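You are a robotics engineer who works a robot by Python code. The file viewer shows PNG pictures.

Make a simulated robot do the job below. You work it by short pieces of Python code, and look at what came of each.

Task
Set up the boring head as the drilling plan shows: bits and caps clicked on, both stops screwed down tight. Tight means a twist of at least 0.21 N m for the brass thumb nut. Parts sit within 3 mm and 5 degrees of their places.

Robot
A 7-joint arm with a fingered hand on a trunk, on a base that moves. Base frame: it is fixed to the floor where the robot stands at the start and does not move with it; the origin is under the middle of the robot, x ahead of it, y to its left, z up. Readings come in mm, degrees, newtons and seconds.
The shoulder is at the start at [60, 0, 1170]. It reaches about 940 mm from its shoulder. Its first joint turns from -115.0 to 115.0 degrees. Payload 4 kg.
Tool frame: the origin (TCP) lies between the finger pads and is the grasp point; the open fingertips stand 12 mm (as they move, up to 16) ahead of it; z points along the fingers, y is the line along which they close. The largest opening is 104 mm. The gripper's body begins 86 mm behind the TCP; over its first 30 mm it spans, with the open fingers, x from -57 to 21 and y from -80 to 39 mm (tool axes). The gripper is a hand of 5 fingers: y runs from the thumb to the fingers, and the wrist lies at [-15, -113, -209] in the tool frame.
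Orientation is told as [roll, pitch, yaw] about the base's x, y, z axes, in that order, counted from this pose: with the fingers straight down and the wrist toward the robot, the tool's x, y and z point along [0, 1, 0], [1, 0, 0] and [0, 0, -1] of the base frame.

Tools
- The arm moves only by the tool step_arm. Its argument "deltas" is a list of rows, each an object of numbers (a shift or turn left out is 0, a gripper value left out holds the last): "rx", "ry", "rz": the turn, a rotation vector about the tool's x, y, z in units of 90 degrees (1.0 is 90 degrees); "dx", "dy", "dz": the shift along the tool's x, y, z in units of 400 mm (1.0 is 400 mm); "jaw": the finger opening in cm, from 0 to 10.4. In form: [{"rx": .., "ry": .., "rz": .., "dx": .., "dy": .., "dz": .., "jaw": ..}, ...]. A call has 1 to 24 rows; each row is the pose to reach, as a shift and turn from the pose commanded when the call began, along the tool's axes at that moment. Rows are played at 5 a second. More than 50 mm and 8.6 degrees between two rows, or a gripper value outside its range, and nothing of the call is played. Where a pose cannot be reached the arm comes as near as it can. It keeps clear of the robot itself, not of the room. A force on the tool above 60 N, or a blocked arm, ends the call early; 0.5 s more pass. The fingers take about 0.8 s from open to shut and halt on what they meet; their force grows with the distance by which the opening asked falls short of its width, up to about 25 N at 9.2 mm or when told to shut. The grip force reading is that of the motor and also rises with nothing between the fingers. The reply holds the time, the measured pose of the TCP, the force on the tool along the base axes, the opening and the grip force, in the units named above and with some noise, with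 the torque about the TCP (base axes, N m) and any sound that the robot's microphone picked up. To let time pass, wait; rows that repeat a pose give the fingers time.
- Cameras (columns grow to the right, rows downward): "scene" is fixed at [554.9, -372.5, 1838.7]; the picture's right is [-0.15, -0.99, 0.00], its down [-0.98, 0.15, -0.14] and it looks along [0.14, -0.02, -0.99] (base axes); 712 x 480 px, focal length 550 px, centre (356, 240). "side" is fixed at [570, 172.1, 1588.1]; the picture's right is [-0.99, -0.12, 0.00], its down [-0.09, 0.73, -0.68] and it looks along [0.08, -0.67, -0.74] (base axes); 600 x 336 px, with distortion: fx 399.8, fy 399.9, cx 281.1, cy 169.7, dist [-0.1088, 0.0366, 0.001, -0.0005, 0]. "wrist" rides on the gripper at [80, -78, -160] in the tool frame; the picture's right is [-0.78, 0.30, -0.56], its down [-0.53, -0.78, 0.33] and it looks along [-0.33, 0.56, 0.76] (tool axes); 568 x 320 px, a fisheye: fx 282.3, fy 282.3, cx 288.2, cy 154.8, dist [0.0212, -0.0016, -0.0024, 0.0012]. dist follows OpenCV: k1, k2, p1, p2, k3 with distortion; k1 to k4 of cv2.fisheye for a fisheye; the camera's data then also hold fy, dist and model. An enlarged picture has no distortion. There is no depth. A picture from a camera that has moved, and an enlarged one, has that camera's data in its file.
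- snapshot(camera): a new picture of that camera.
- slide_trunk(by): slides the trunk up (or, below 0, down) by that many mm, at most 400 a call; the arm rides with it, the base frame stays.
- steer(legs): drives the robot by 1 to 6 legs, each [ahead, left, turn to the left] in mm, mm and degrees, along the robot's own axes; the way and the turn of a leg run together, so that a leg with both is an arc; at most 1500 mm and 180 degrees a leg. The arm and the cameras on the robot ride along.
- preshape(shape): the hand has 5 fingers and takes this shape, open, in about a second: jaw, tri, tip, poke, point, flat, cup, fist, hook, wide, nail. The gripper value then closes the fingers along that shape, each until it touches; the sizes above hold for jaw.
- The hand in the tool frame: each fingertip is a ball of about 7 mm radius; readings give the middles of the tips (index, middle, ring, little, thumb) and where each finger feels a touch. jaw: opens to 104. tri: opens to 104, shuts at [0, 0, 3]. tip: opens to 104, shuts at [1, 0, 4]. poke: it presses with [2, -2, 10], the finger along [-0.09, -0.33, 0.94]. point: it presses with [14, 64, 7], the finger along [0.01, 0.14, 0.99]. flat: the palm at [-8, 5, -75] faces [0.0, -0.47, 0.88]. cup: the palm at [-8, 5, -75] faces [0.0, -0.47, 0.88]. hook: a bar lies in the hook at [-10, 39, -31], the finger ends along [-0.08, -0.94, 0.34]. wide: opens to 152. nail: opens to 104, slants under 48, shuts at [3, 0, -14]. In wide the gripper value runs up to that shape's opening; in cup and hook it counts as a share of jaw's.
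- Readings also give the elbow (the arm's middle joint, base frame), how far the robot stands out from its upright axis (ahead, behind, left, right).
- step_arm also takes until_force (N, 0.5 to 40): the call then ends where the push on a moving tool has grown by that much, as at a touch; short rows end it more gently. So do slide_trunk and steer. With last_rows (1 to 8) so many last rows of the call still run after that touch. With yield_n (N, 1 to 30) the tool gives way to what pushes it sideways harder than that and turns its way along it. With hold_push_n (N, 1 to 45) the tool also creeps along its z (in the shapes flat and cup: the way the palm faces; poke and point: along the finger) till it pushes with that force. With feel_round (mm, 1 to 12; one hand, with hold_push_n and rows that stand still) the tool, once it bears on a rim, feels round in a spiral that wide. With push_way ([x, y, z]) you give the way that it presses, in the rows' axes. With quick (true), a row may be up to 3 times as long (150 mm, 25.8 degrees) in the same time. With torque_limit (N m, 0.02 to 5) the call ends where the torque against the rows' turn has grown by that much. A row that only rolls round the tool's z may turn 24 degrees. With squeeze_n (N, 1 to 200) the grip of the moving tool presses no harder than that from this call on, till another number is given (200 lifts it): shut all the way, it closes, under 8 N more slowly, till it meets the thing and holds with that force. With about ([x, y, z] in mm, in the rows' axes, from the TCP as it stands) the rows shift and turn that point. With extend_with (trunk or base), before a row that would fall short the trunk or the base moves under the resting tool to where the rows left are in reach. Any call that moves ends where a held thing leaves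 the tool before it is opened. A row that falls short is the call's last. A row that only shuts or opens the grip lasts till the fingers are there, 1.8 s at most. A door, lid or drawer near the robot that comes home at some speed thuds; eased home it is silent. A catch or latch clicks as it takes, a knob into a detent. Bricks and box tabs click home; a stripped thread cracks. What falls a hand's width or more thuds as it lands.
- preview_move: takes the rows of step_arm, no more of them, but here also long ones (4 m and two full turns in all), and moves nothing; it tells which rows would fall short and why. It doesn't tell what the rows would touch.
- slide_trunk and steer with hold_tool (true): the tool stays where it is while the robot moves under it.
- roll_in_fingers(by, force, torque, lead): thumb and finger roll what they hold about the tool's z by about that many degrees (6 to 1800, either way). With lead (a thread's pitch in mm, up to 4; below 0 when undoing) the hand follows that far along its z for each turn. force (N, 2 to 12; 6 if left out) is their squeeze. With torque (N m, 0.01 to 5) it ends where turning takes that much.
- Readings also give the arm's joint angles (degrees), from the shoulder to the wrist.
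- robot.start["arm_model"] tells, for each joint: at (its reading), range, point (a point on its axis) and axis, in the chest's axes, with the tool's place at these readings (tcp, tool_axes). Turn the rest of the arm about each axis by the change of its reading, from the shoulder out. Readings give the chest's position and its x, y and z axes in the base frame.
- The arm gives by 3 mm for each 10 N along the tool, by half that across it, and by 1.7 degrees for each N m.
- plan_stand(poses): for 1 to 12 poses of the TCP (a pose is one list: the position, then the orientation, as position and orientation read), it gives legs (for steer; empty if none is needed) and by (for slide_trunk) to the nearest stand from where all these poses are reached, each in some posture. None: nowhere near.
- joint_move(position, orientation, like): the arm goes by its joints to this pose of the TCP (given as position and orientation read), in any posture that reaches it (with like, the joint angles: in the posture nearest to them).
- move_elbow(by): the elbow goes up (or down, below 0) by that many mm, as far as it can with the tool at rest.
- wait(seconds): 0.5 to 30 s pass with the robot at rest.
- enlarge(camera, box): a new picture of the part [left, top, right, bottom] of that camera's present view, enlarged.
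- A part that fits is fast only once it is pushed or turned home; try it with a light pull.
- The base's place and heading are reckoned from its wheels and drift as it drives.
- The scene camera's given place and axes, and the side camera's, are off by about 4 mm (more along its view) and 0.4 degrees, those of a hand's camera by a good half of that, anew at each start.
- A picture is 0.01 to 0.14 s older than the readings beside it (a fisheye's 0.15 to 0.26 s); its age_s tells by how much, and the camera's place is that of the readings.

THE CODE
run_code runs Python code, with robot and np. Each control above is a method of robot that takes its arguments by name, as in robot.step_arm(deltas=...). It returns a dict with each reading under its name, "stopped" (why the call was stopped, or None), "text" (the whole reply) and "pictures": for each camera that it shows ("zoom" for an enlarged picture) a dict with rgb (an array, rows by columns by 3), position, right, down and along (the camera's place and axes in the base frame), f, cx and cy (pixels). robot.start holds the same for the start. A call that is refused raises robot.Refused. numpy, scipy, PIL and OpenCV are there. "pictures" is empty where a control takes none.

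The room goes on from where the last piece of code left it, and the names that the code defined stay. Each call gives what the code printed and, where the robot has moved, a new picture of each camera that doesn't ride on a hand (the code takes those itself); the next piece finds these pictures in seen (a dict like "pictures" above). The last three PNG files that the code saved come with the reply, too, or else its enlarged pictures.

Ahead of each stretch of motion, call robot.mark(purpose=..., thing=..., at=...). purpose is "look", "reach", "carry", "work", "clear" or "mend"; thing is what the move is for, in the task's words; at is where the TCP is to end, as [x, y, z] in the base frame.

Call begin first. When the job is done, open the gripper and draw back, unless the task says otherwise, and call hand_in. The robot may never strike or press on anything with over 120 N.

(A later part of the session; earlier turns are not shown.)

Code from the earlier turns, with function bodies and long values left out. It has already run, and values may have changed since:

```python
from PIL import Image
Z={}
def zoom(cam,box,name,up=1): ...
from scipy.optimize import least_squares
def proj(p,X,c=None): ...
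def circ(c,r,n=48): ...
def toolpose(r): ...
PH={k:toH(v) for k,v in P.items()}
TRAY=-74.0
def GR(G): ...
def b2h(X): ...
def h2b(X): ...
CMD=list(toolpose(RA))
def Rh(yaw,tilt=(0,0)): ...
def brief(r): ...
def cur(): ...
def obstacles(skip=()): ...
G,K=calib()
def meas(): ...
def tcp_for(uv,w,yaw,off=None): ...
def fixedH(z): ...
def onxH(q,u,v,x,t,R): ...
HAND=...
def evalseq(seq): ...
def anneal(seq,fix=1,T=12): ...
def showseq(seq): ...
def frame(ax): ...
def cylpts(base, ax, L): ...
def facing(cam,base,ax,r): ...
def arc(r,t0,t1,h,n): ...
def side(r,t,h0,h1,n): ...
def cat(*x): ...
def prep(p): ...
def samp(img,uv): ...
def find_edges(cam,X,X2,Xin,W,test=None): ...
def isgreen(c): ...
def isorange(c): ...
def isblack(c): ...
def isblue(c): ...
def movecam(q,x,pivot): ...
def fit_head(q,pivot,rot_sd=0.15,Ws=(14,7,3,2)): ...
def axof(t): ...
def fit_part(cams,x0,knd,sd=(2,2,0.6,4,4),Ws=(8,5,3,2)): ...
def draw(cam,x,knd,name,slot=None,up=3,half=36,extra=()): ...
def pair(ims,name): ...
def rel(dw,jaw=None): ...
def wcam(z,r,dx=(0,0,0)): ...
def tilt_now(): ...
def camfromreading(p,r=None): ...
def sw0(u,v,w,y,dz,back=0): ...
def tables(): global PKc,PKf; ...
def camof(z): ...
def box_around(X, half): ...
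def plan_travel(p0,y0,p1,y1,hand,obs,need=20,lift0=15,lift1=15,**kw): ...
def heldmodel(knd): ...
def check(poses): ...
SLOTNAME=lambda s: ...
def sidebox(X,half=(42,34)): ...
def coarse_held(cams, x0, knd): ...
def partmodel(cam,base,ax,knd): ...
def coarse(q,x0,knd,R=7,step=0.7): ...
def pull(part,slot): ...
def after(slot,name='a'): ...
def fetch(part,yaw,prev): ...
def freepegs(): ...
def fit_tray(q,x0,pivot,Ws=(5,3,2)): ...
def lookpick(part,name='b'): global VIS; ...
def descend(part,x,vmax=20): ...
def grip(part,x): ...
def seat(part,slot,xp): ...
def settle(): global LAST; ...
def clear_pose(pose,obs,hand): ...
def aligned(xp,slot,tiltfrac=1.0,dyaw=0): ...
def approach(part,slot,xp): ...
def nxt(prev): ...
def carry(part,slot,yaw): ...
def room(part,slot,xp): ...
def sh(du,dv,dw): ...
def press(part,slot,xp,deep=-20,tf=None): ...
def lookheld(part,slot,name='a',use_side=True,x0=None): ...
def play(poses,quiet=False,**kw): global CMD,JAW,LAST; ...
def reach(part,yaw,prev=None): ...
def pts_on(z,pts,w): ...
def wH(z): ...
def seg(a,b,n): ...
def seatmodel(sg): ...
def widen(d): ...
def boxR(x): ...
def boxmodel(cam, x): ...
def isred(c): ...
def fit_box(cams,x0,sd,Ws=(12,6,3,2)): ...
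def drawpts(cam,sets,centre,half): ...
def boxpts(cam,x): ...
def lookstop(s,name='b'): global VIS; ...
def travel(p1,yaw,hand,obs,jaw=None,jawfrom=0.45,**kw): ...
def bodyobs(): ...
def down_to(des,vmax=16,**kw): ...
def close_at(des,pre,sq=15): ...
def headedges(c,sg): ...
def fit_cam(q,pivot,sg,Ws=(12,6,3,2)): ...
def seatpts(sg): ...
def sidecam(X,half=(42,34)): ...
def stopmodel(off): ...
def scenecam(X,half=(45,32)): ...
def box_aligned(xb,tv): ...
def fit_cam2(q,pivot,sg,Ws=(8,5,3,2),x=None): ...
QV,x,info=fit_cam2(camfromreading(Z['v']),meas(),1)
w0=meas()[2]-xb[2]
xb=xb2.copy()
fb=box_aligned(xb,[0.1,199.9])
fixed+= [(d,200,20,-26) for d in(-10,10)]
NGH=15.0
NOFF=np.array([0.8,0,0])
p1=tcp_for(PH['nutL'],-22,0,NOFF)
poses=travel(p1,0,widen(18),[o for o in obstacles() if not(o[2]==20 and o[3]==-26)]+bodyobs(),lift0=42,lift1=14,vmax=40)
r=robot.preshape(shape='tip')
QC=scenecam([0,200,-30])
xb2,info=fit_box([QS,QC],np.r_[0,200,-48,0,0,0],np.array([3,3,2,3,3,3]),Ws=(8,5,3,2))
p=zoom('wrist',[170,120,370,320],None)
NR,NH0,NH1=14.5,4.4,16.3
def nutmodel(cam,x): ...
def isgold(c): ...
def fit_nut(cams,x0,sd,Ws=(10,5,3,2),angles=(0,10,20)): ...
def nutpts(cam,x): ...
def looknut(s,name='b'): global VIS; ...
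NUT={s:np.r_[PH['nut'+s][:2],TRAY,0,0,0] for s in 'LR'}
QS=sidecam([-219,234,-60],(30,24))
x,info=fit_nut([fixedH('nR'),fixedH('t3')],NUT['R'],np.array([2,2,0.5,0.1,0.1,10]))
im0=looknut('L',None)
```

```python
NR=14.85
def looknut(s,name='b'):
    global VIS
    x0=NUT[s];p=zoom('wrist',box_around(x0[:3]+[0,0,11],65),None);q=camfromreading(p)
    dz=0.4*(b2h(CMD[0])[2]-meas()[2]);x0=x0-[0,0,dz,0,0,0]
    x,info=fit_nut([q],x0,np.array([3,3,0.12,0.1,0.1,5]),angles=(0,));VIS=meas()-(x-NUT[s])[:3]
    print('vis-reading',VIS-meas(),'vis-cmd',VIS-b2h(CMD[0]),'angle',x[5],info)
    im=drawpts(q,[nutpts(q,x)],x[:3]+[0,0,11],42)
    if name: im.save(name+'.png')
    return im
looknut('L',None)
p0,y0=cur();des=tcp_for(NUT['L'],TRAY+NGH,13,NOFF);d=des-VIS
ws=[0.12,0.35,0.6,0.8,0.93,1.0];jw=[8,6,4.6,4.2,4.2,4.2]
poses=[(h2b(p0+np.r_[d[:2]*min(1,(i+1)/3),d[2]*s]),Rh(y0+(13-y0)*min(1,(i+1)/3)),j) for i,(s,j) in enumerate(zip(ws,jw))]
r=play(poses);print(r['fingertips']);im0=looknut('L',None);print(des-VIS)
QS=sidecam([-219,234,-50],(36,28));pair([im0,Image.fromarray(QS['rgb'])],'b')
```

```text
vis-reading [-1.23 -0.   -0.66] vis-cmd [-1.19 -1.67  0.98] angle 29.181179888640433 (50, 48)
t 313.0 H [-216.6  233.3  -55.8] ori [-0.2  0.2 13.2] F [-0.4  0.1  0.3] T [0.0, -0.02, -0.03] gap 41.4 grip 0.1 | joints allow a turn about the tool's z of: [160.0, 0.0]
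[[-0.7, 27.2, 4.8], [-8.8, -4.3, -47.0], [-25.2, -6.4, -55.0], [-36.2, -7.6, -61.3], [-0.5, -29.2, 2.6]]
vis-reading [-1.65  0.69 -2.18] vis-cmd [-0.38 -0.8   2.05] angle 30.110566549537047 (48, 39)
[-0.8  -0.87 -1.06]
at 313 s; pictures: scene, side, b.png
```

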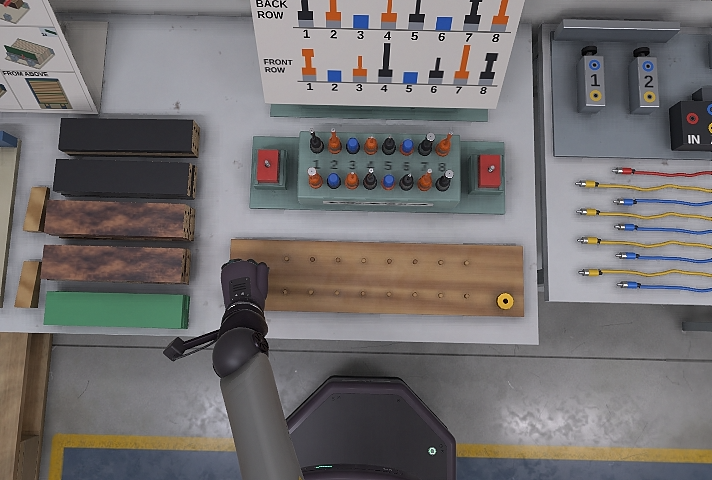

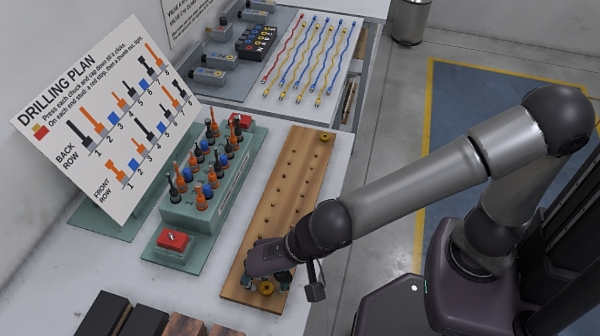

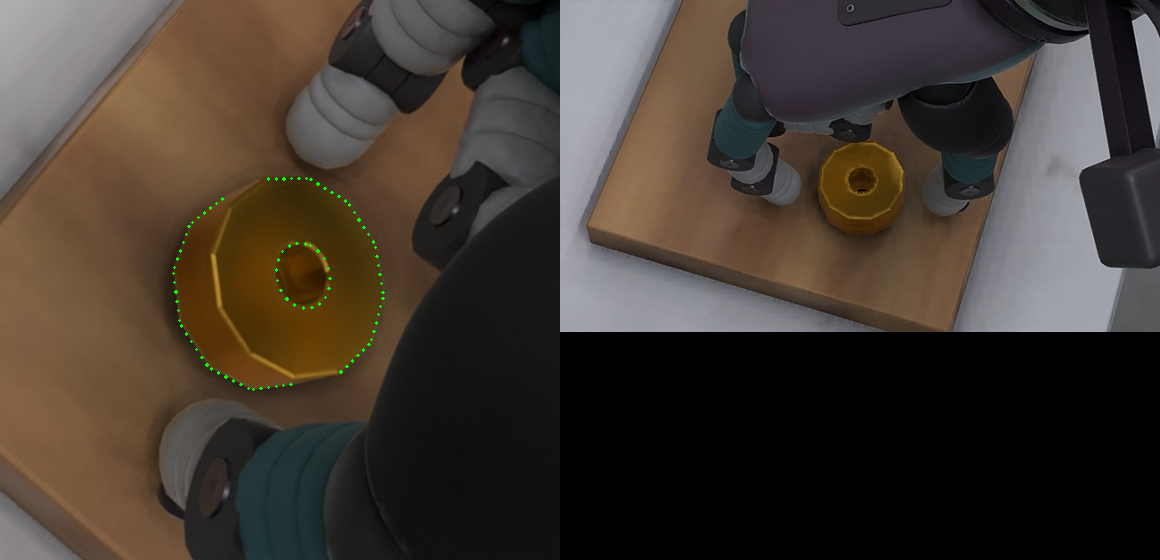

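```python
r=play([(CMD[0],CMD[1],0.0)],squeeze_n=12);print(r['fingertips'])
assert 20<r['finger_gap']<32
CMD[0]=CMD[0]+GR(G)@np.array([-0.4,-0.8,0.8])
noff=np.array([0,-0.5,0]);nutm=np.array([[0,0,5,15]])
fixed=[o for o in fixed if not(o[2]==15 and o[1]>0)]
p1=tcp_for([-0.2,200.1],-11.3+6+NGH,8,noff)
poses=travel(p1,8,np.r_[HAND,nutm],[o for o in obstacles() if not(o[2]==4 and o[3]<-60)]+bodyobs(),lift0=30,lift1=14,need=16,v0=5,vmax=34)
robot.mark(purpose='carry',thing='brass thumb nut onto the left stud',at=[float(x) for x in h2b([*p1[:2],-15+NGH])])
r=play(poses);settle()
def looknutheld(sg,x0=None,name='a'):
    global QV,QS
    Z['v']=zoom('wrist',[170,100,400,320],None);q0_=camfromreading(Z['v']);prep(q0_)
    # register the camera on the seated stop, whose place is known from the fixed cameras
    xs,info=fit_box([q0_],SEATED[sg],np.array([3,3,0.8,0.1,0.1,0.3]),Ws=(10,5,3,2));d=(SEATED[sg]-xs)[:3]
    QV=dict(q0_);QV['position']=q0_['position']+d
    Z['v2']=zoom('wrist',box_around(meas()+[0,0,-8],60),None);q2=camfromreading(Z['v2']);q2['position']=q2['position']+d
    QS=sidecam([0,200*sg,0],(34,28));_,y=cur()
    if x0 is None: x0=np.r_[meas()+d+[-0.5,0,-NGH],0,0,y+15]
    for cams in([q2],[QS],[q2,QS]):
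        x,inf=fit_nut(cams,x0,np.array([3,3,0.7,4,4,8]),Ws=(7,4,3,2),angles=(-8,0,8));print(x,inf)
    print('cam shift',d,info)
    pair([drawpts(c,[nutpts(c,x),boxpts(c,SEATED[sg]),circ([0,200*sg,-26],4,16)],x[:3],42) for c in(q2,QS)],name);return x
SEATED={1:np.array([-1.0,200.6,-48.1,0,0,-0.4])}
xn=looknutheld(1)
```

```text
t 314.7 H [-216.6  233.3  -56. ] ori [-0.2  0.2 13.2] F [-0.3  0.1 -0.4] T [-0.02, -0.04, 0.02] gap 22.7 grip 11.7 | mean force: [-0.02, 0.05, 0.23] ; touch: [[-0.9, 14.3, 4.4], -, -, -, [0.7, -14.5, 3.6]] ; joints allow a turn about the tool's z of: [160.0, 0.0]
[[-0.1, 18.1, 4.5], [-8.3, -4.0, -53.8], [-24.5, -6.8, -60.7], [-36.5, -8.1, -67.3], [0.6, -19.2, 3.0]]
heights -29 31 clear 1.7 rows 12
t 317.8 H [  1.7 199.2   8.7] ori [-0.4  0.2  8. ] F [-0.2  0.5 -0.5] T [-0.01, 0.0, -0.04] gap 22.5 grip 11.8 | touch: [[0.5, 14.3, 4.1], -, -, -, [0.0, -13.4, 2.4]] ; joints allow a turn about the tool's z of: [70.0, -80.0]
[  0.43 198.63  -8.47   0.6    0.26  20.17] (47, 35)
[ -1.07 200.45  -6.29   1.77   0.53  21.79] (37, 36)
[  0.65 198.34  -9.06   0.42   0.77  18.81] (73, 54)
cam shift [-1.66  0.92  0.37] (77, 0.95)
at 318 s; pictures: scene, side, a.png
```

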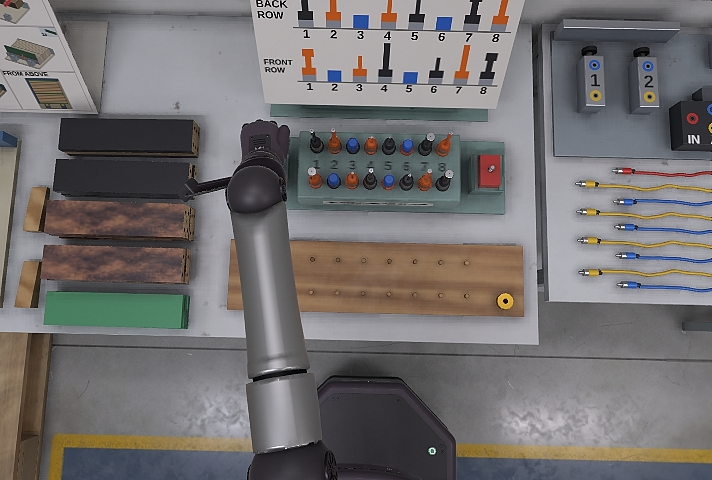

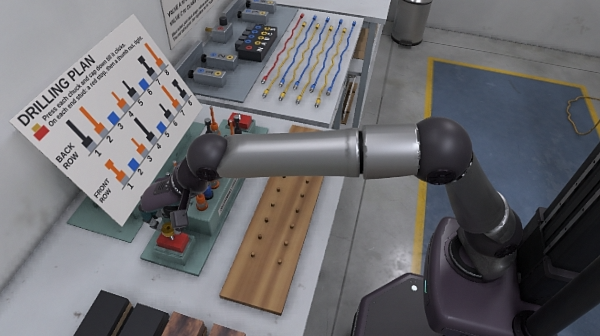

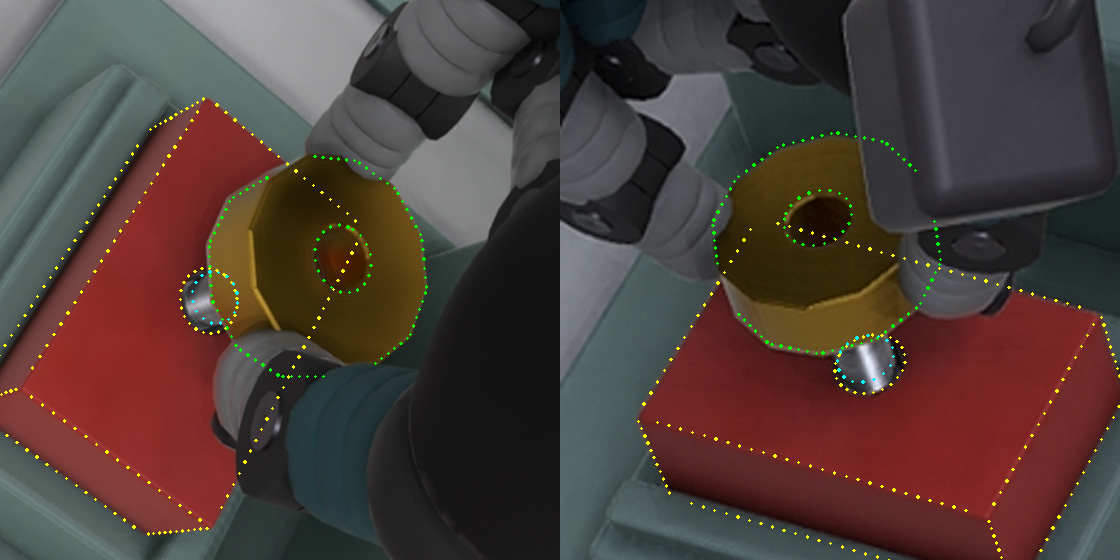

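```python
w0=meas()[2]+7.2
r=play([sh(0.1,0.5,d) for d in(-1.5,-3.5,-5.5,-7.5,-9.5,-11.5,-13.5,-16,-19)],until_force=3.5)
print('nut base at',meas()[2]-w0)
xn=looknutheld(1,x0=np.r_[-0.2,200,meas()[2]-w0,0,0,20])
```

```text
t 320.9 H [  2.1 200.2  -5.6] ori [-0.4  0.1  8.1] F [-1.  -0.4  1. ] T [0.01, 0.0, 0.02] gap 22.1 grip 11.9 | touch: [[-0.6, 14.4, 3.9], -, -, -, [-0.8, -13.9, 3.3]] ; joints allow a turn about the tool's z of: [70.0, -80.0] ; stopped in row 9: the force on the tool changed by as much as was asked; the commanded pose now lies on the row's line, as far along as the tool got
nut base at -21.099902884634588
[ -1.52 201.06 -18.93   0.29   1.64  22.79] (42, 39)
[ -0.16 199.99 -21.04  -0.18   0.9   22.5 ] (45, 41)
[ -1.29 200.88 -19.28   0.17   1.65  22.88] (79, 70)
cam shift [-1.8   1.26  0.22] (84, 0.96)
at 321 s; pictures: scene, side, a.png
```

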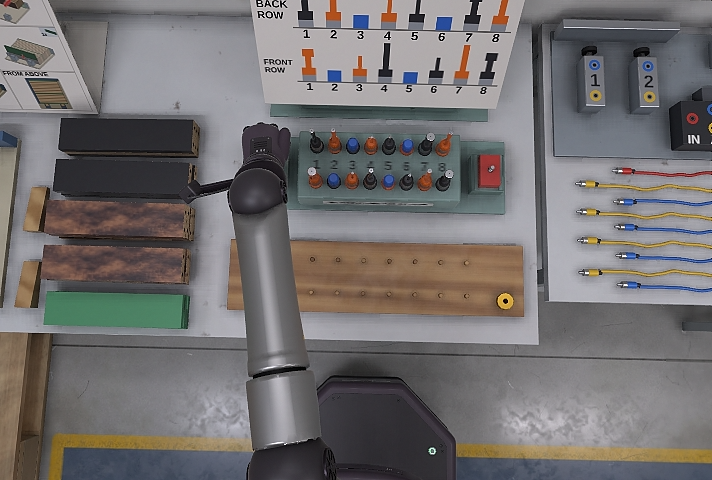

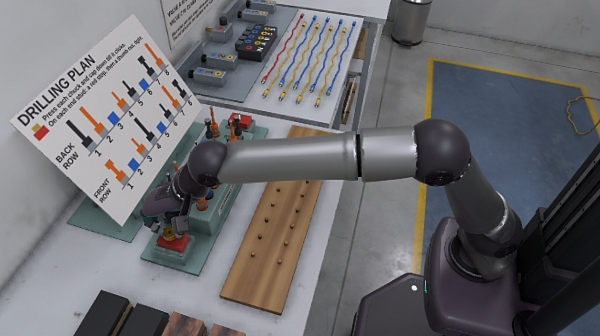

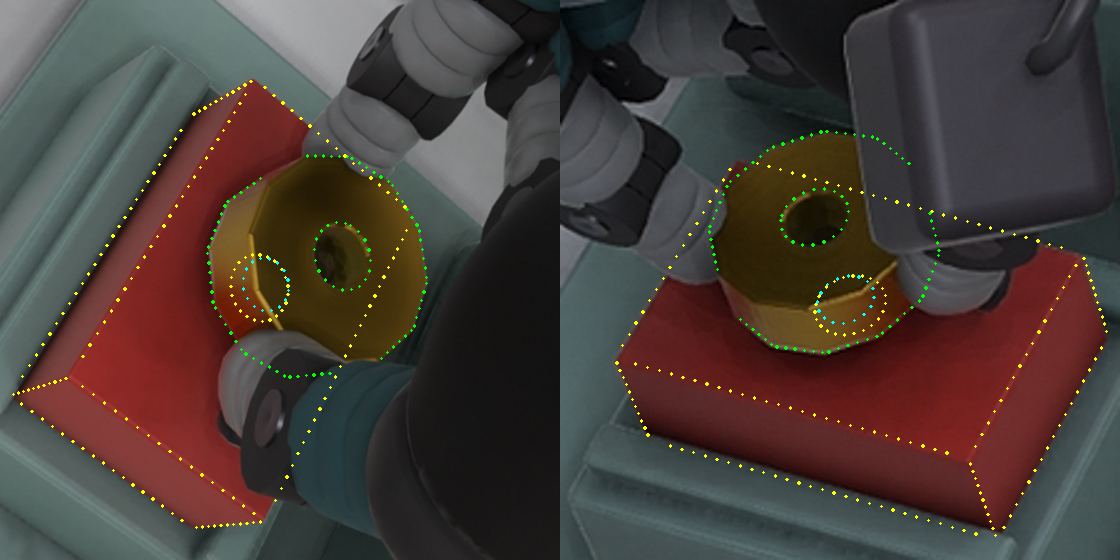

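```python
robot.mark(purpose='work',thing='screw down the left brass thumb nut',at=[float(x) for x in rel(-5)[0]])
r=robot.roll_in_fingers(by=720,force=7,torque=0.28,lead=1.25);LAST=r;CMD=list(toolpose(r));brief(r);print(r['fingertips'])
def nutheight(sg,name='a'):
    global QS
    QS=sidecam([0,200*sg,-10],(30,24));Z['v2']=zoom('wrist',box_around(np.array([0,200*sg,-15.]),60),None);q2=camfromreading(Z['v2']);prep(q2)
    xs,info=fit_box([q2],SEATED[sg],np.array([3,3,0.8,0.1,0.1,0.3]),Ws=(10,5,3,2));q2['position']=q2['position']+(SEATED[sg]-xs)[:3]
    out=[]
    for cams in([q2],[QS]):
        best=max((fit_nut(cams,np.r_[STUD[sg],z,0,0,0],np.array([0.1,0.1,3,0.5,0.5,10]),Ws=(5,3,2)) for z in(-21,-23.5,-26)),key=lambda t:t[1][1]);print(*best);out.append(best[0])
    pair([drawpts(c,[nutpts(c,x)],x[:3]+[0,0,5],36) for c,x in zip((q2,QS),out)],name);return out
STUD={1:(-0.3,200.1),-1:(0.1,-199.8)}
nutheight(1)
```

```text
t 358.9 H [  2.4 200.4  -7.4] ori [-0.4  0.1  8.1] F [ 0.4 -0.4 -0.3] T [0.01, 0.01, -0.02] gap 27.5 grip 0.1 | fingers rolled: 723.0 ; strokes: 19
[[6.3, 21.0, 3.6], [-7.1, -2.1, -51.3], [-25.1, -5.1, -58.8], [-37.2, -6.3, -65.1], [-6.5, -22.9, 2.7]]
[ -0.33 200.13 -22.94  -0.12  -0.3   17.55] (42, 31)
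[ -0.29 200.12 -23.9   -0.08   0.87  15.8 ] (43, 39)
at 359 s; pictures: scene, side, a.png
```

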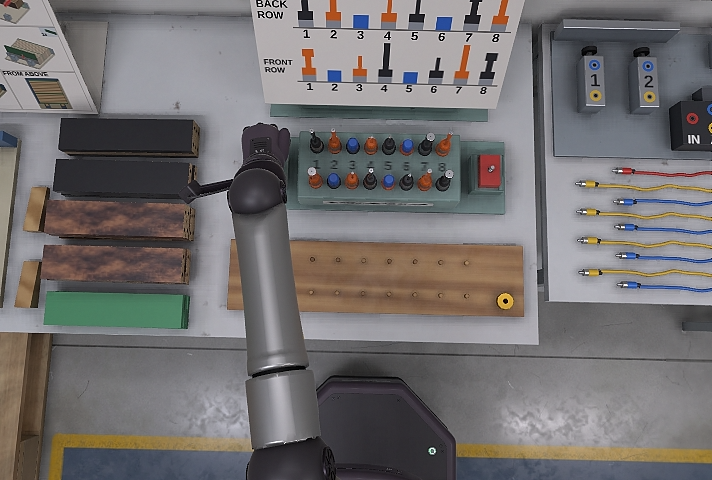

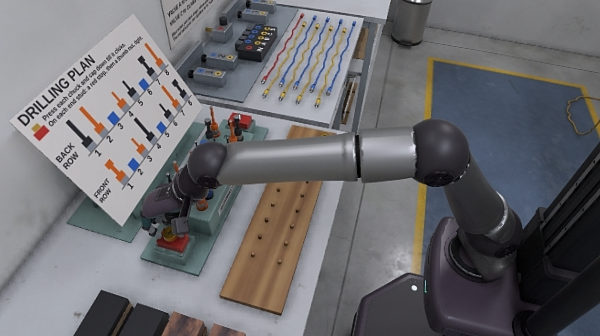

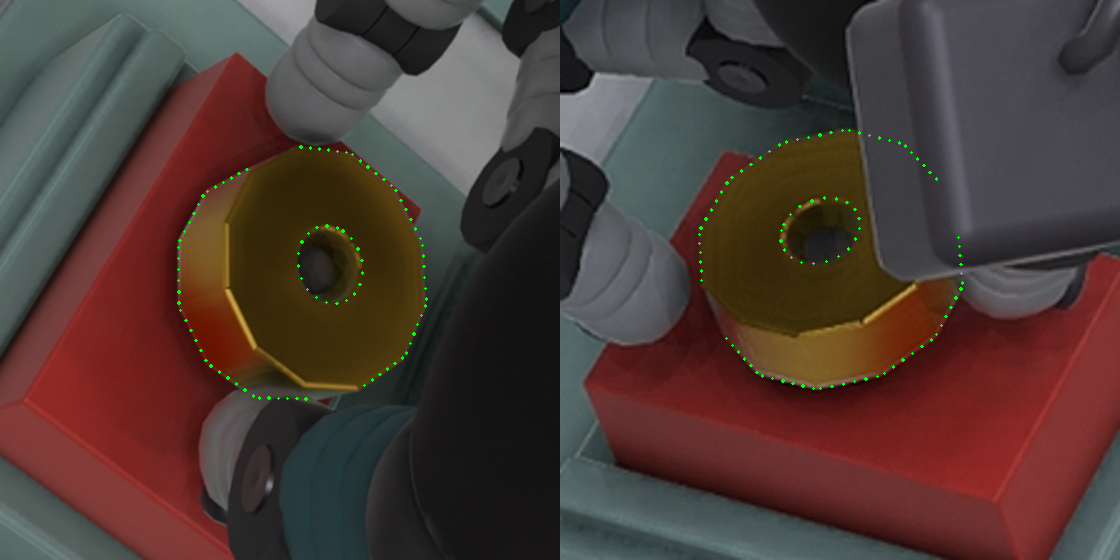

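```python
r=robot.roll_in_fingers(by=1080,force=7,torque=0.28,lead=1.25);LAST=r;CMD=list(toolpose(r));brief(r);print(r['fingertips'])
o=nutheight(1)
```

```text
t 432.8 H [  7.2 208.5 -14.1] ori [  0.6  -0.2 -24.9] F [1.3 0.1 5.3] T [0.05, 0.13, -0.02] gap 35.1 grip 0.1 | mean force: [2.07, 1.34, 4.26] ; touch: [-, -, -, -, [-4.1, -27.8, 11.1]] ; fingers rolled: 756.0 ; strokes: 21
[[-0.1, 23.6, 3.0], [-8.8, -3.6, -47.2], [-24.9, -7.1, -56.2], [-35.8, -8.3, -62.3], [-1.2, -25.9, 2.6]]
[ -0.3  200.16 -26.19  -2.92  -0.55  -3.32] (32, 21)
[ -0.3  200.1  -21.28  -0.     0.    -0.1 ] (7, 7)
at 433 s; pictures: scene, side, a.png
```

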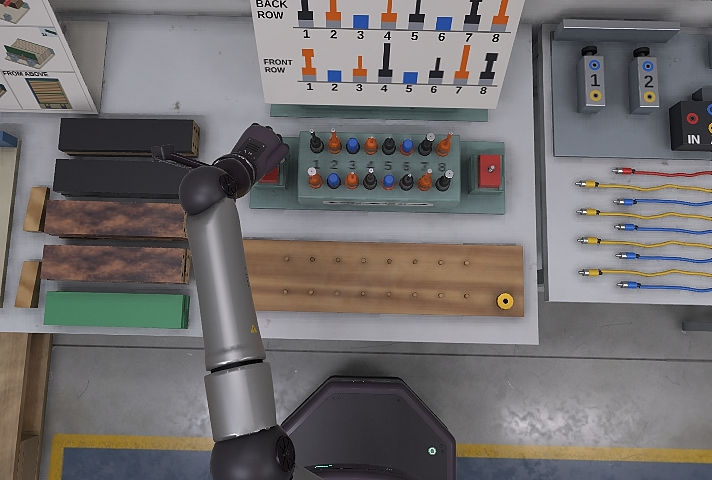

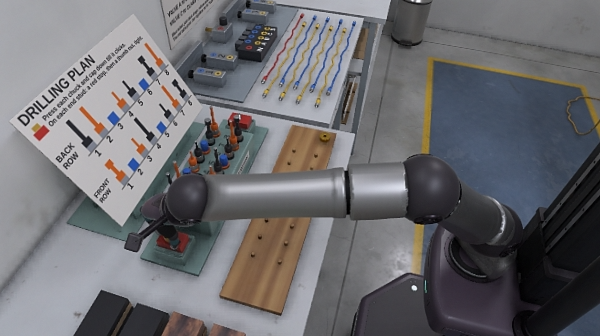

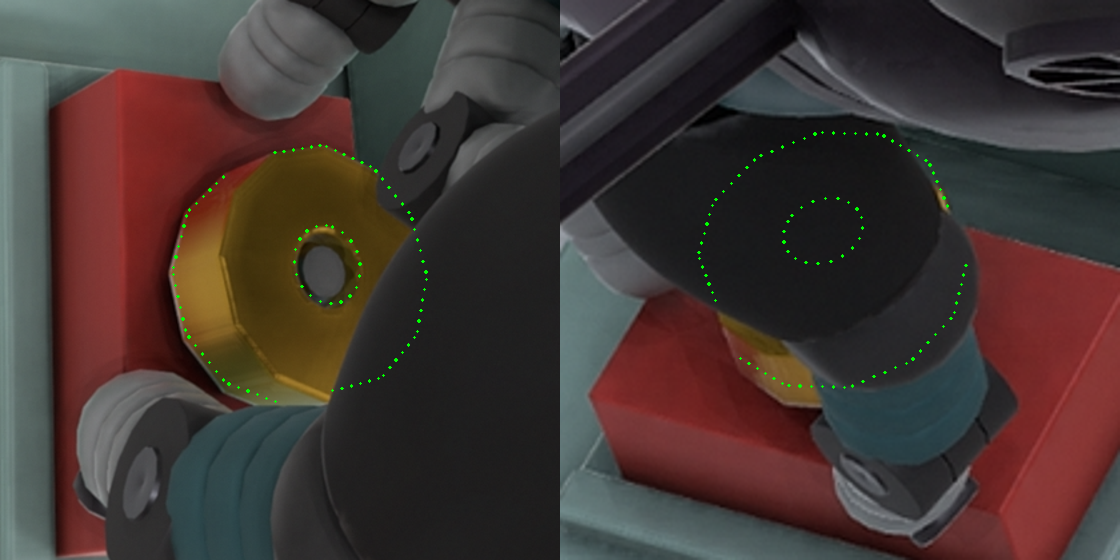

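```python
print(r['text']);print({k:v for k,v in r.items() if k not in('text','pictures')})
```

```text
time: 432.8
position: [856.7, -241.3, 893.5]
orientation: [0.6, -0.2, -34.7]
force: [1.3, -0.1, 5.3]
mean force: [2.07, 1.34, 4.26]
torque: [0.05, 0.13, -0.02]
finger_gap: 35.1
grip_force: 0.1
shape: tip
fingertips: [[-0.1, 23.6, 3.0], [-8.8, -3.6, -47.2], [-24.9, -7.1, -56.2], [-35.8, -8.3, -62.3], [-1.2, -25.9, 2.6]]
touch: [-, -, -, -, [-4.1, -27.8, 11.1]]
joint angles: [-37.7, 46.3, -28.9, 54.6, -6.3, 55.4, 49.0]
elbow: [404.2, -215.8, 1143.3]
trunk travel left (down, up): [-482.0, 508.0]
robot x, y, heading: [118.7, -327.7, -10.4]
stands out: [758.0, 276.0, 303.0, 276.0]
chest position: [123.3, -323.4, 902.8]
chest axes: [[0.9844, -0.1762, -0.0015], [0.1762, 0.9844, -0.0014], [0.0017, 0.0011, 1.0]]
fingers rolled: 756.0
strokes: 21
{'stopped': None, 'time': 432.8, 'position': [856.7, -241.3, 893.5], 'orientation': [0.6, -0.2, -34.7], 'force': [1.3, -0.1, 5.3], 'mean force': [2.07, 1.34, 4.26], 'torque': [0.05, 0.13, -0.02], 'finger_gap': 35.1, 'grip_force': 0.1, 'shape': 'tip', 'fingertips': [[-0.1, 23.6, 3.0], [-8.8, -3.6, -47.2], [-24.9, -7.1, -56.2], [-35.8, -8.3, -62.3], [-1.2, -25.9, 2.6]], 'touch': [None, None, None, None, [-4.1, -27.8, 11.1]], 'joint angles': [-37.7, 46.3, -28.9, 54.6, -6.3, 55.4, 49.0], 'elbow': [404.2, -215.8, 1143.3], 'trunk travel left (down, up)': [-482.0, 508.0], 'robot x, y, heading': [118.7, -327.7, -10.4], 'stands out': [758.0, 276.0, 303.0, 276.0], 'chest position': [123.3, -323.4, 902.8], 'chest axes': [[0.9844, -0.1762, -0.0015], [0.1762, 0.9844, -0.0014], [0.0017, 0.0011, 1.0]], 'fingers rolled': 756.0, 'strokes': 21}
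at 433 s; pictures: none, as the robot has not moved
```

```python
p0,y0=cur();t0=tilt_now();TY=18
p1=tcp_for(STUD[1],18,TY,np.array([0.8,1.0,0]))
robot.mark(purpose='reach',thing='left brass thumb nut, for the last twist',at=[float(x) for x in h2b([*p1[:2],-11])])
poses=[(h2b(p0+[0,0,5]),Rh(y0,t0),None),(h2b(p0+[0,0,12]),Rh(y0+2,t0),None)]
for s in (0.15,0.33,0.52,0.7,0.87,1.0):
    poses.append((h2b(np.r_[p0[:2]+(p1-p0)[:2]*s,p0[2]+12+(18-p0[2]-12)*min(1,s*1.8)]),Rh(y0+2+(TY-y0-2)*s,t0*(1-s)),None))
check(poses);r=play(poses)
r=robot.preshape(shape='tri');LAST=r;brief(r)
def looktight(sg,name='a'):
    global VIS
    Z['v2']=zoom('wrist',box_around(np.array([0,200*sg,-22.]),85),None);q2=camfromreading(Z['v2']);prep(q2)
    xs,info=fit_box([q2],SEATED[sg],np.array([3,3,0.8,0.1,0.1,0.3]),Ws=(12,6,3,2));d=(SEATED[sg]-xs)[:3];q2['position']=q2['position']+d
    x,inf=fit_nut([q2],np.r_[STUD[sg],-26.2,0,0,0],np.array([1.5,1.5,0.15,0.2,0.2,10]),Ws=(5,3,2))
    VIS=meas()+d-np.r_[x[:2]-STUD[sg],0]
    print('shift',d,info,'nut',x,inf,'VIS',VIS)
    im=drawpts(q2,[nutpts(q2,x),boxpts(q2,SEATED[sg])],x[:3]+[0,0,5],50)
    if name: im.save(name+'.png')
    return x,im
xn,im=looktight(1)
```

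```text
t 434.8 H [  0.5 199.   17.7] ori [ 0.2 -0.1 18. ] F [ 0.  -0.2 -0.2] T [0.02, 0.01, 0.01] gap 34.2 grip 0.0 | joints allow a turn about the tool's z of: [80.0, -70.0]
t 435.7 H [  0.6 199.   17.5] ori [ 0.1 -0.1 18. ] F [-0.1  0.3 -0.6] T [-0.05, 0.0, 0.01] gap 101.0 grip 0.0 | 
shift [-2.11  0.92  1.05] (92, 0.98) nut [  0.31 199.86 -26.14   0.02  -0.03  -2.64] (46, 38) VIS [ -2.14 200.13  18.51]
at 436 s; pictures: scene, side, a.png
```

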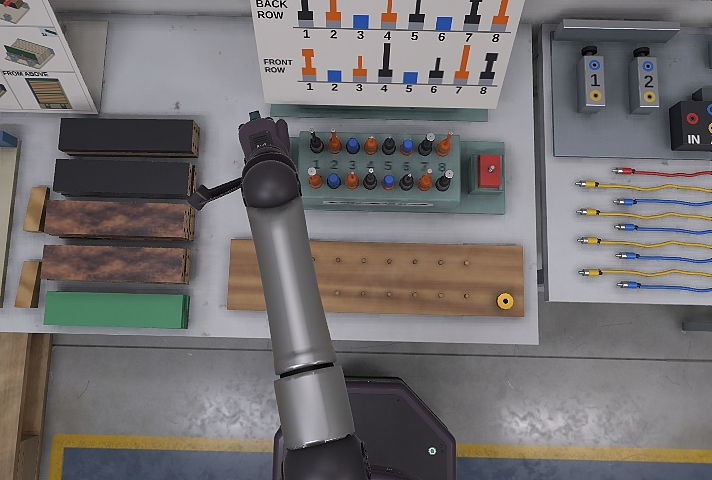

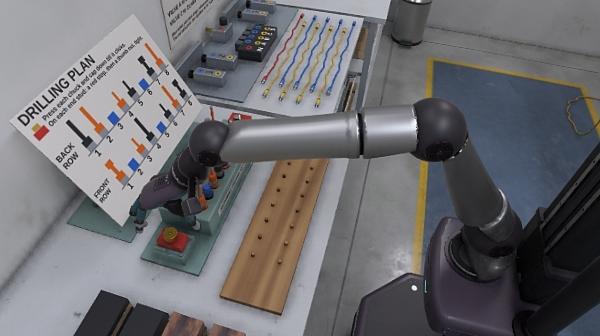

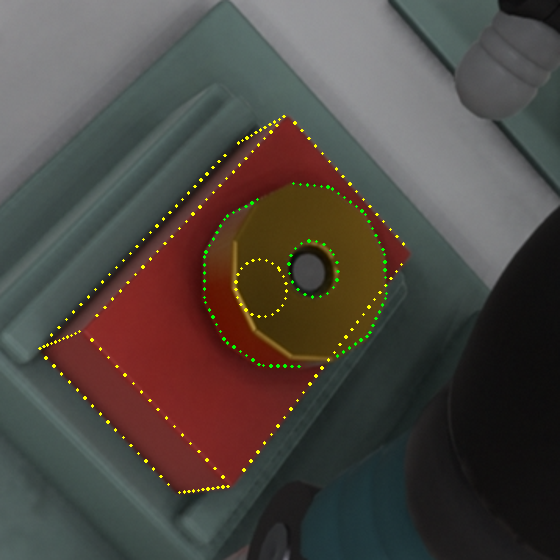

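```python
p0,y0=cur();des=tcp_for(STUD[1],-10.8,TY,np.array([0.6,0.8,0]));d=des-VIS
ws=[0.1,0.3,0.55,0.78,0.93,1.0];jw=[8,6,4.4,4.0,4.0,4.0]
r=play([(h2b(p0+np.r_[d[:2]*min(1,(i+1)/3),d[2]*s]),CMD[1],j) for i,(s,j) in enumerate(zip(ws,jw))])
xn,im0=looktight(1,None)
r=close_at(des,3.2,sq=200);print(r['fingertips'])
p=zoom('wrist',[200,130,340,290],None);pair([im0,Image.fromarray(p['rgb'])],'a')
```

```text
t 437.3 H [  0.8 198.2 -10.4] ori [ 0.1 -0.1 18. ] F [ 0.6 -0.4  0.9] T [0.0, -0.01, 0.0] gap 40.2 grip 0.0 | joints allow a turn about the tool's z of: [90.0, -70.0]
shift [-1.63  1.61  0.88] (67, 0.99) nut [ -0.57 200.28 -24.91   0.04   0.03  -2.65] (46, 42) VIS [ -0.57 199.64  -9.56]
last correction [-0.31 -0.36 -1.24]
t 439.0 H [ -0.2 199.2 -11.1] ori [ 0.1 -0.1 18. ] F [-0.2  1.3  0.3] T [-0.02, 0.0, 0.01] gap 21.2 grip 17.7 | mean force: [0.57, 0.42, 0.32] ; touch: [[6.5, 11.8, 3.3], [-8.0, 13.8, 3.3], -, -, [-0.9, -13.0, 4.0]] ; joints allow a turn about the tool's z of: [90.0, -70.0]
[[8.9, 16.1, 4.0], [-10.0, 17.4, 3.1], [-23.9, -7.3, -60.8], [-35.8, -9.1, -67.0], [0.8, -17.7, 3.7]]
at 439 s; pictures: scene, side, a.png
```

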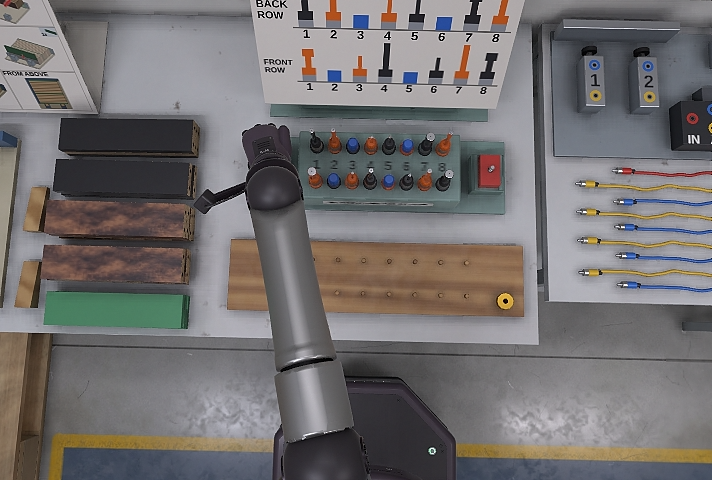

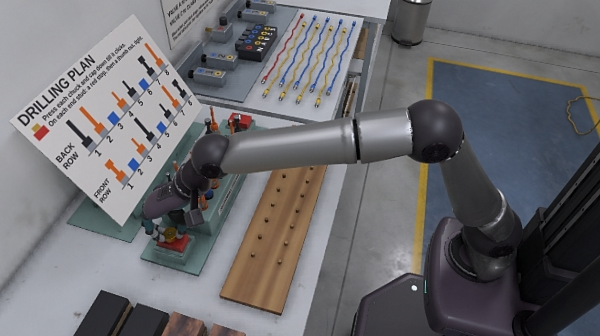

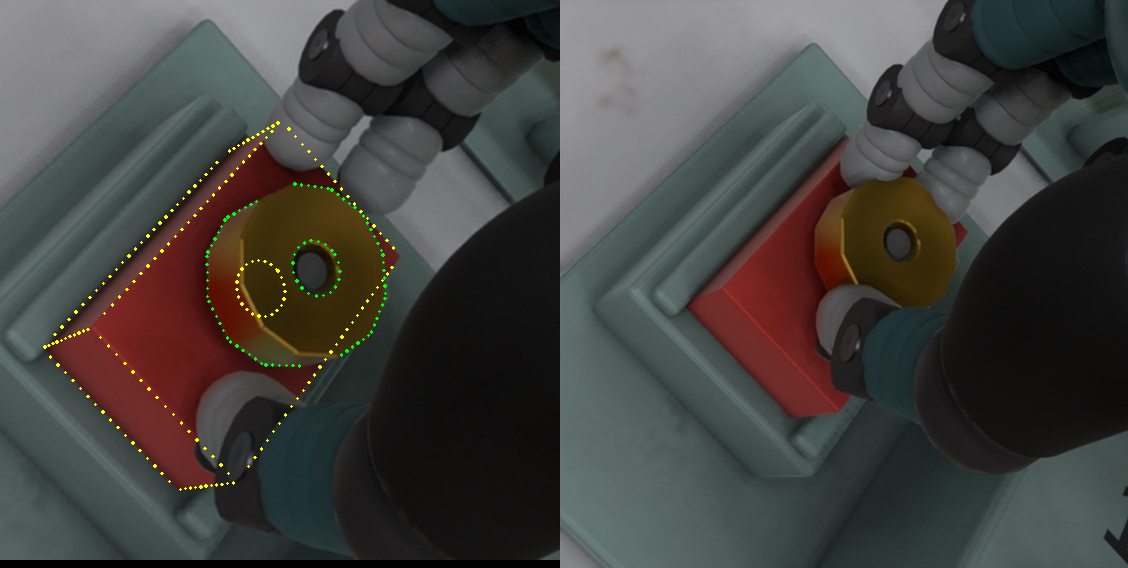

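```python
def twist(deg,n,lim):
    global LAST
    r=robot.step_arm(deltas=[dict(rz=deg*(i+1)/n/90) for i in range(n)],torque_limit=lim);LAST=r
    CMD[:]=list(toolpose(r));brief(r);print(r['fingertips']);return r
robot.mark(purpose='work',thing='tighten the left brass thumb nut',at=[float(x) for x in LAST['position']])
r=twist(24,16,0.27)
xn,im=looktight(1)
```

```text
t 442.8 H [ -1.5 201.1 -11.6] ori [ 0.1 -0.3  3.8] F [0.2 3.9 0.1] T [0.03, -0.02, 0.28] gap 17.4 grip 24.9 | touch: [[6.2, 11.4, 4.4], [-8.0, 15.1, 4.3], -, -, [-0.2, -11.6, 2.8]] ; joints allow a turn about the tool's z of: [70.0, -90.0] ; stopped in row 11: the torque grew by the amount asked; the commanded pose is now the measured one
[[9.0, 14.2, 4.8], [-8.2, 19.1, 4.4], [-24.9, -4.0, -64.6], [-37.5, -4.8, -70.5], [0.6, -17.1, 2.4]]
shift [0.89 1.85 0.49] (71, 0.92) nut [  0.05 200.67 -26.17  -0.01  -0.01  -3.82] (34, 27) VIS [ -0.99 202.34 -11.14]
at 443 s; pictures: scene, side, a.png
```

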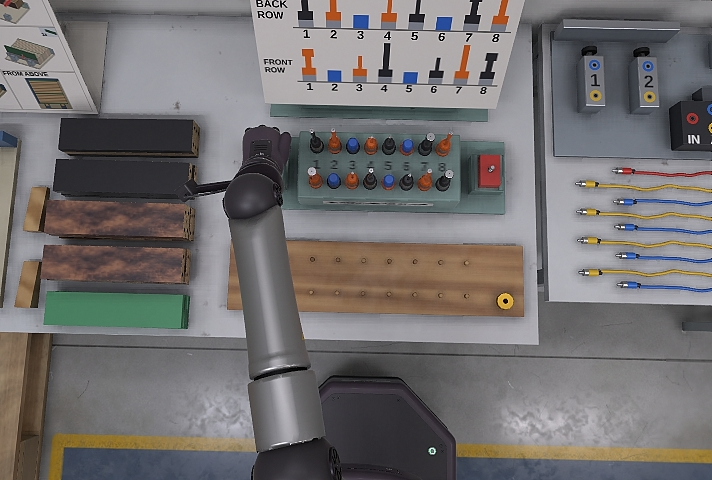

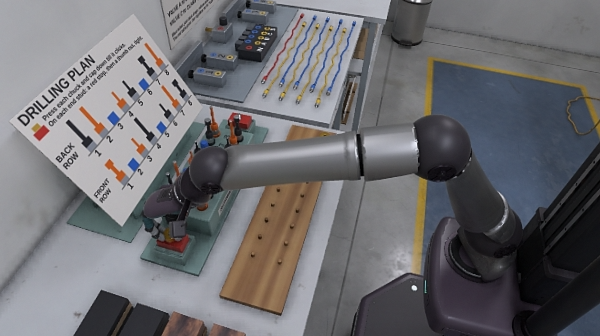

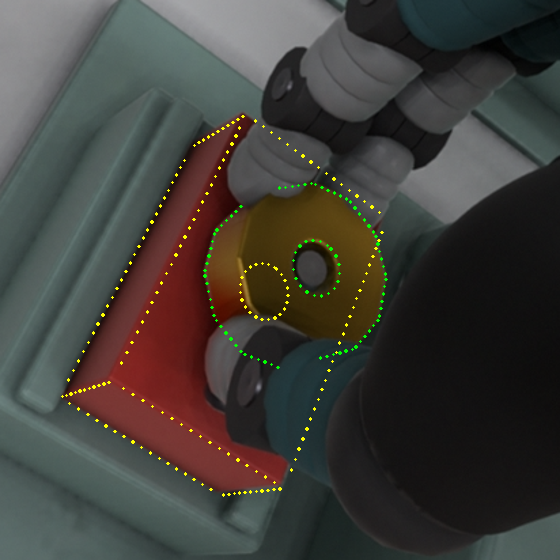

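```python
fixed+= [(0,200,15,-9.8)]
p1=tcp_for(NUT['R'],-22,-15,np.array([0,-0.5,0]))
poses=travel(p1,-15,widen(6),[o for o in obstacles() if not(o[2]==20 and o[3]==-26 and o[1]>0)]+bodyobs(),lift0=30,lift1=14,vmax=42)
robot.mark(purpose='clear',thing='left brass thumb nut',at=[float(x) for x in CMD[0]])
play([(CMD[0],CMD[1],4.4)])
robot.mark(purpose='reach',thing='right brass thumb nut',at=[float(x) for x in h2b([*p1[:2],TRAY+NGH])])
r=play(poses)
r=robot.preshape(shape='tip');LAST=r;brief(r);print(r['joint angles'])
im0=looknut('R',None)
QS=sidecam([0,200,-25],(30,24));QC=scenecam([0,200,-25],(36,28))
print('left stop',*fit_box([QS,QC],np.r_[0,200,-48,0,0,0],np.array([3,3,2,3,3,3]),Ws=(6,3,2)))
x,inf=fit_nut([QS,QC],np.r_[STUD[1],-26.2,0,0,0],np.array([2,2,2,2,2,10]),Ws=(5,3,2));print('left nut',x,inf)
pair([im0,drawpts(QS,[nutpts(QS,x)],x[:3],45)],'a')
```

```text
heights 123 34 clear 5.6 rows 21
t 444.4 H [ -0.4 200.6 -11. ] ori [ 0.3 -0.3  3.4] F [ 0.3  0.2 -1.3] T [0.0, 0.02, 0.03] gap 44.7 grip 0.1 | mean force: [0.46, 0.81, -0.01] ; joints allow a turn about the tool's z of: [70.0, -90.0]
t 449.8 H [-233.4 -228.9  -23.3] ori [  0.4  -0.1 -15.5] F [ 0.1 -0.6  0.3] T [-0.01, 0.0, 0.01] gap 44.7 grip 0.1 | joints allow a turn about the tool's z of: [10.0, -150.0]
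t 450.7 H [-233.6 -228.5  -23.1] ori [  0.4  -0.1 -15.5] F [-0.5  0.4  0.1] T [0.0, 0.0, 0.02] gap 97.3 grip 0.1 | 
[12.8, 9.4, -25.4, 107.6, 32.8, 32.8, -44.3]
vis-reading [ 0.05 -0.37  0.42] vis-cmd [-0.85  2.92 -0.7 ] angle 0.5362116432568415 (38, 34)
left stop [ -1.47 200.31 -46.62  -1.04  -0.04  -0.6 ] (125, 0.86)
left nut [ -0.3  200.18 -25.8   -0.53   0.6   -3.23] (73, 66)
at 451 s; pictures: scene, side, a.png
```

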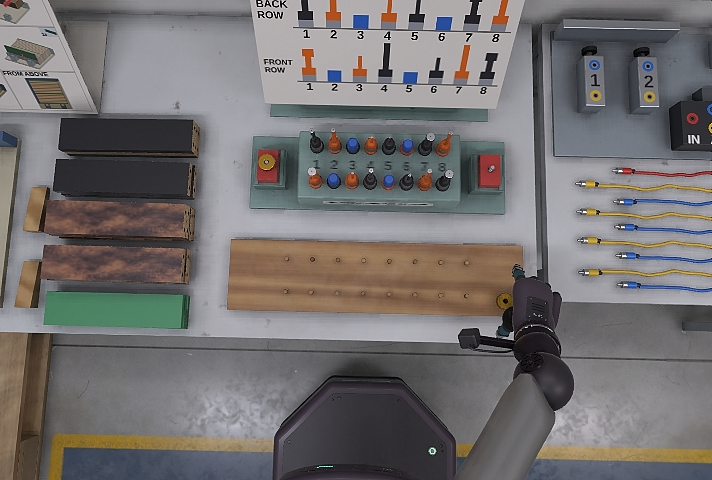

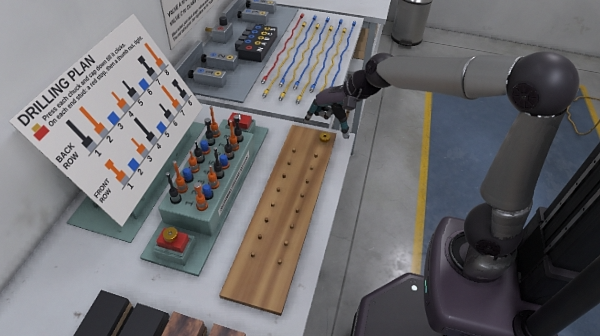

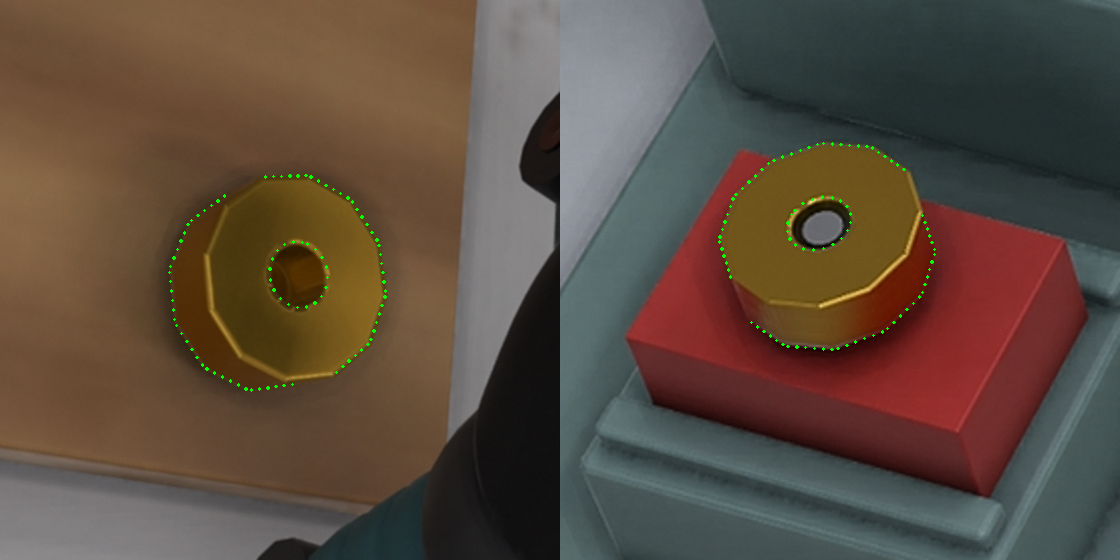

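```python
NOFF=np.array([-0.2,-0.7,0])
p0,y0=cur();des=tcp_for(NUT['R'],TRAY+NGH,-15,NOFF);d=des-VIS
ws=[0.12,0.35,0.6,0.8,0.93,1.0];jw=[8,6,4.6,4.2,4.2,4.2]
r=play([(h2b(p0+np.r_[d[:2]*min(1,(i+1)/3),d[2]*s]),CMD[1],j) for i,(s,j) in enumerate(zip(ws,jw))]);print(r['fingertips'])
im0=looknut('R',None)
assert np.abs(des-VIS).max()<3.5
r=close_at(des,3.4,sq=12);assert 20<r['finger_gap']<32
CMD[0]=CMD[0]+GR(G)@(0.7*(des-b2h(CMD[0])))
fixed=[o for o in fixed if not(o[2]==15 and o[1]<0)]
QS=sidecam([0,-200,-30]);QC=scenecam([0,-200,-30])
SEATED[-1],info=fit_box([QS,QC],np.r_[0,-200,-48.1,0,0,0],np.array([3,3,0.1,0.1,0.1,3]),Ws=(6,3,2));print('right stop',SEATED[-1],info)
p1=tcp_for(STUD[-1],-11.3+6+NGH,0,NOFF)
poses=travel(p1,0,np.r_[HAND,nutm],[o for o in obstacles() if not(o[2]==4 and o[3]<-60)]+bodyobs(),lift0=30,lift1=14,need=16,v0=5,vmax=34)
robot.mark(purpose='carry',thing='brass thumb nut onto the right stud',at=[float(x) for x in h2b([*p1[:2],-21+NGH])])
r=play(poses);settle()
xn=looknutheld(-1)
QC=scenecam([0,-200,0],(36,28));print('with scene',*fit_nut([QS,QC],xn,np.array([3,3,2,3,3,8]),Ws=(6,4,3,2),angles=(0,)))
pair([im0,drawpts(QC,[nutpts(QC,xn)],xn[:3],40)],'b')
```

```text
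t 454.7 H [-232.2 -233.3  -60. ] ori [  0.3   0.  -15.6] F [-0.3  0.  -0.1] T [-0.02, -0.03, 0.02] gap 41.3 grip 0.0 | joints allow a turn about the tool's z of: [10.0, -170.0]
[[-0.2, 27.8, 4.3], [-9.3, -4.4, -47.2], [-24.6, -6.9, -56.5], [-36.4, -8.2, -62.1], [0.6, -28.9, 2.9]]
vis-reading [-0.47 -0.64 -0.23] vis-cmd [-1.05  0.62 -1.95] angle 0.5681918693402123 (47, 36)
last correction [0.2  2.3  1.25]
t 456.5 H [-233.1 -232.   -60. ] ori [  0.3  -0.1 -15.6] F [-0.4  0.2  0.3] T [0.02, -0.01, -0.02] gap 26.5 grip 12.7 | touch: [[0.1, 13.8, 2.9], -, -, -, [0.2, -14.6, 1.4]] ; joints allow a turn about the tool's z of: [10.0, -180.0]
right stop [  -0.31 -199.66  -48.39    0.13    0.     -0.11] (221, 0.97)
heights -29 31 clear 3.7 rows 12
t 459.4 H [   0.5 -200.1    9.3] ori [ 0.2 -0.4 -0.4] F [-0.5 -0.2 -0.9] T [0.0, -0.01, 0.0] gap 26.5 grip 12.4 | touch: [[1.1, 13.5, 3.0], -, -, -, [0.8, -14.5, 1.8]] ; joints allow a turn about the tool's z of: [100.0, -50.0]
[   0.74 -198.15   -5.25    2.08    0.75   16.32] (53, 39)
[   0.91 -198.81   -5.66    3.62    0.46   15.93] (57, 51)
[   0.44 -197.61   -4.59    3.22    0.45   16.83] (96, 81)
cam shift [1.   1.46 0.21] (103, 0.98)
with scene [   0.58 -198.15   -5.09    3.88    0.55   17.53] (67, 60)
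at 460 s; pictures: scene, side, a.png, b.png
```

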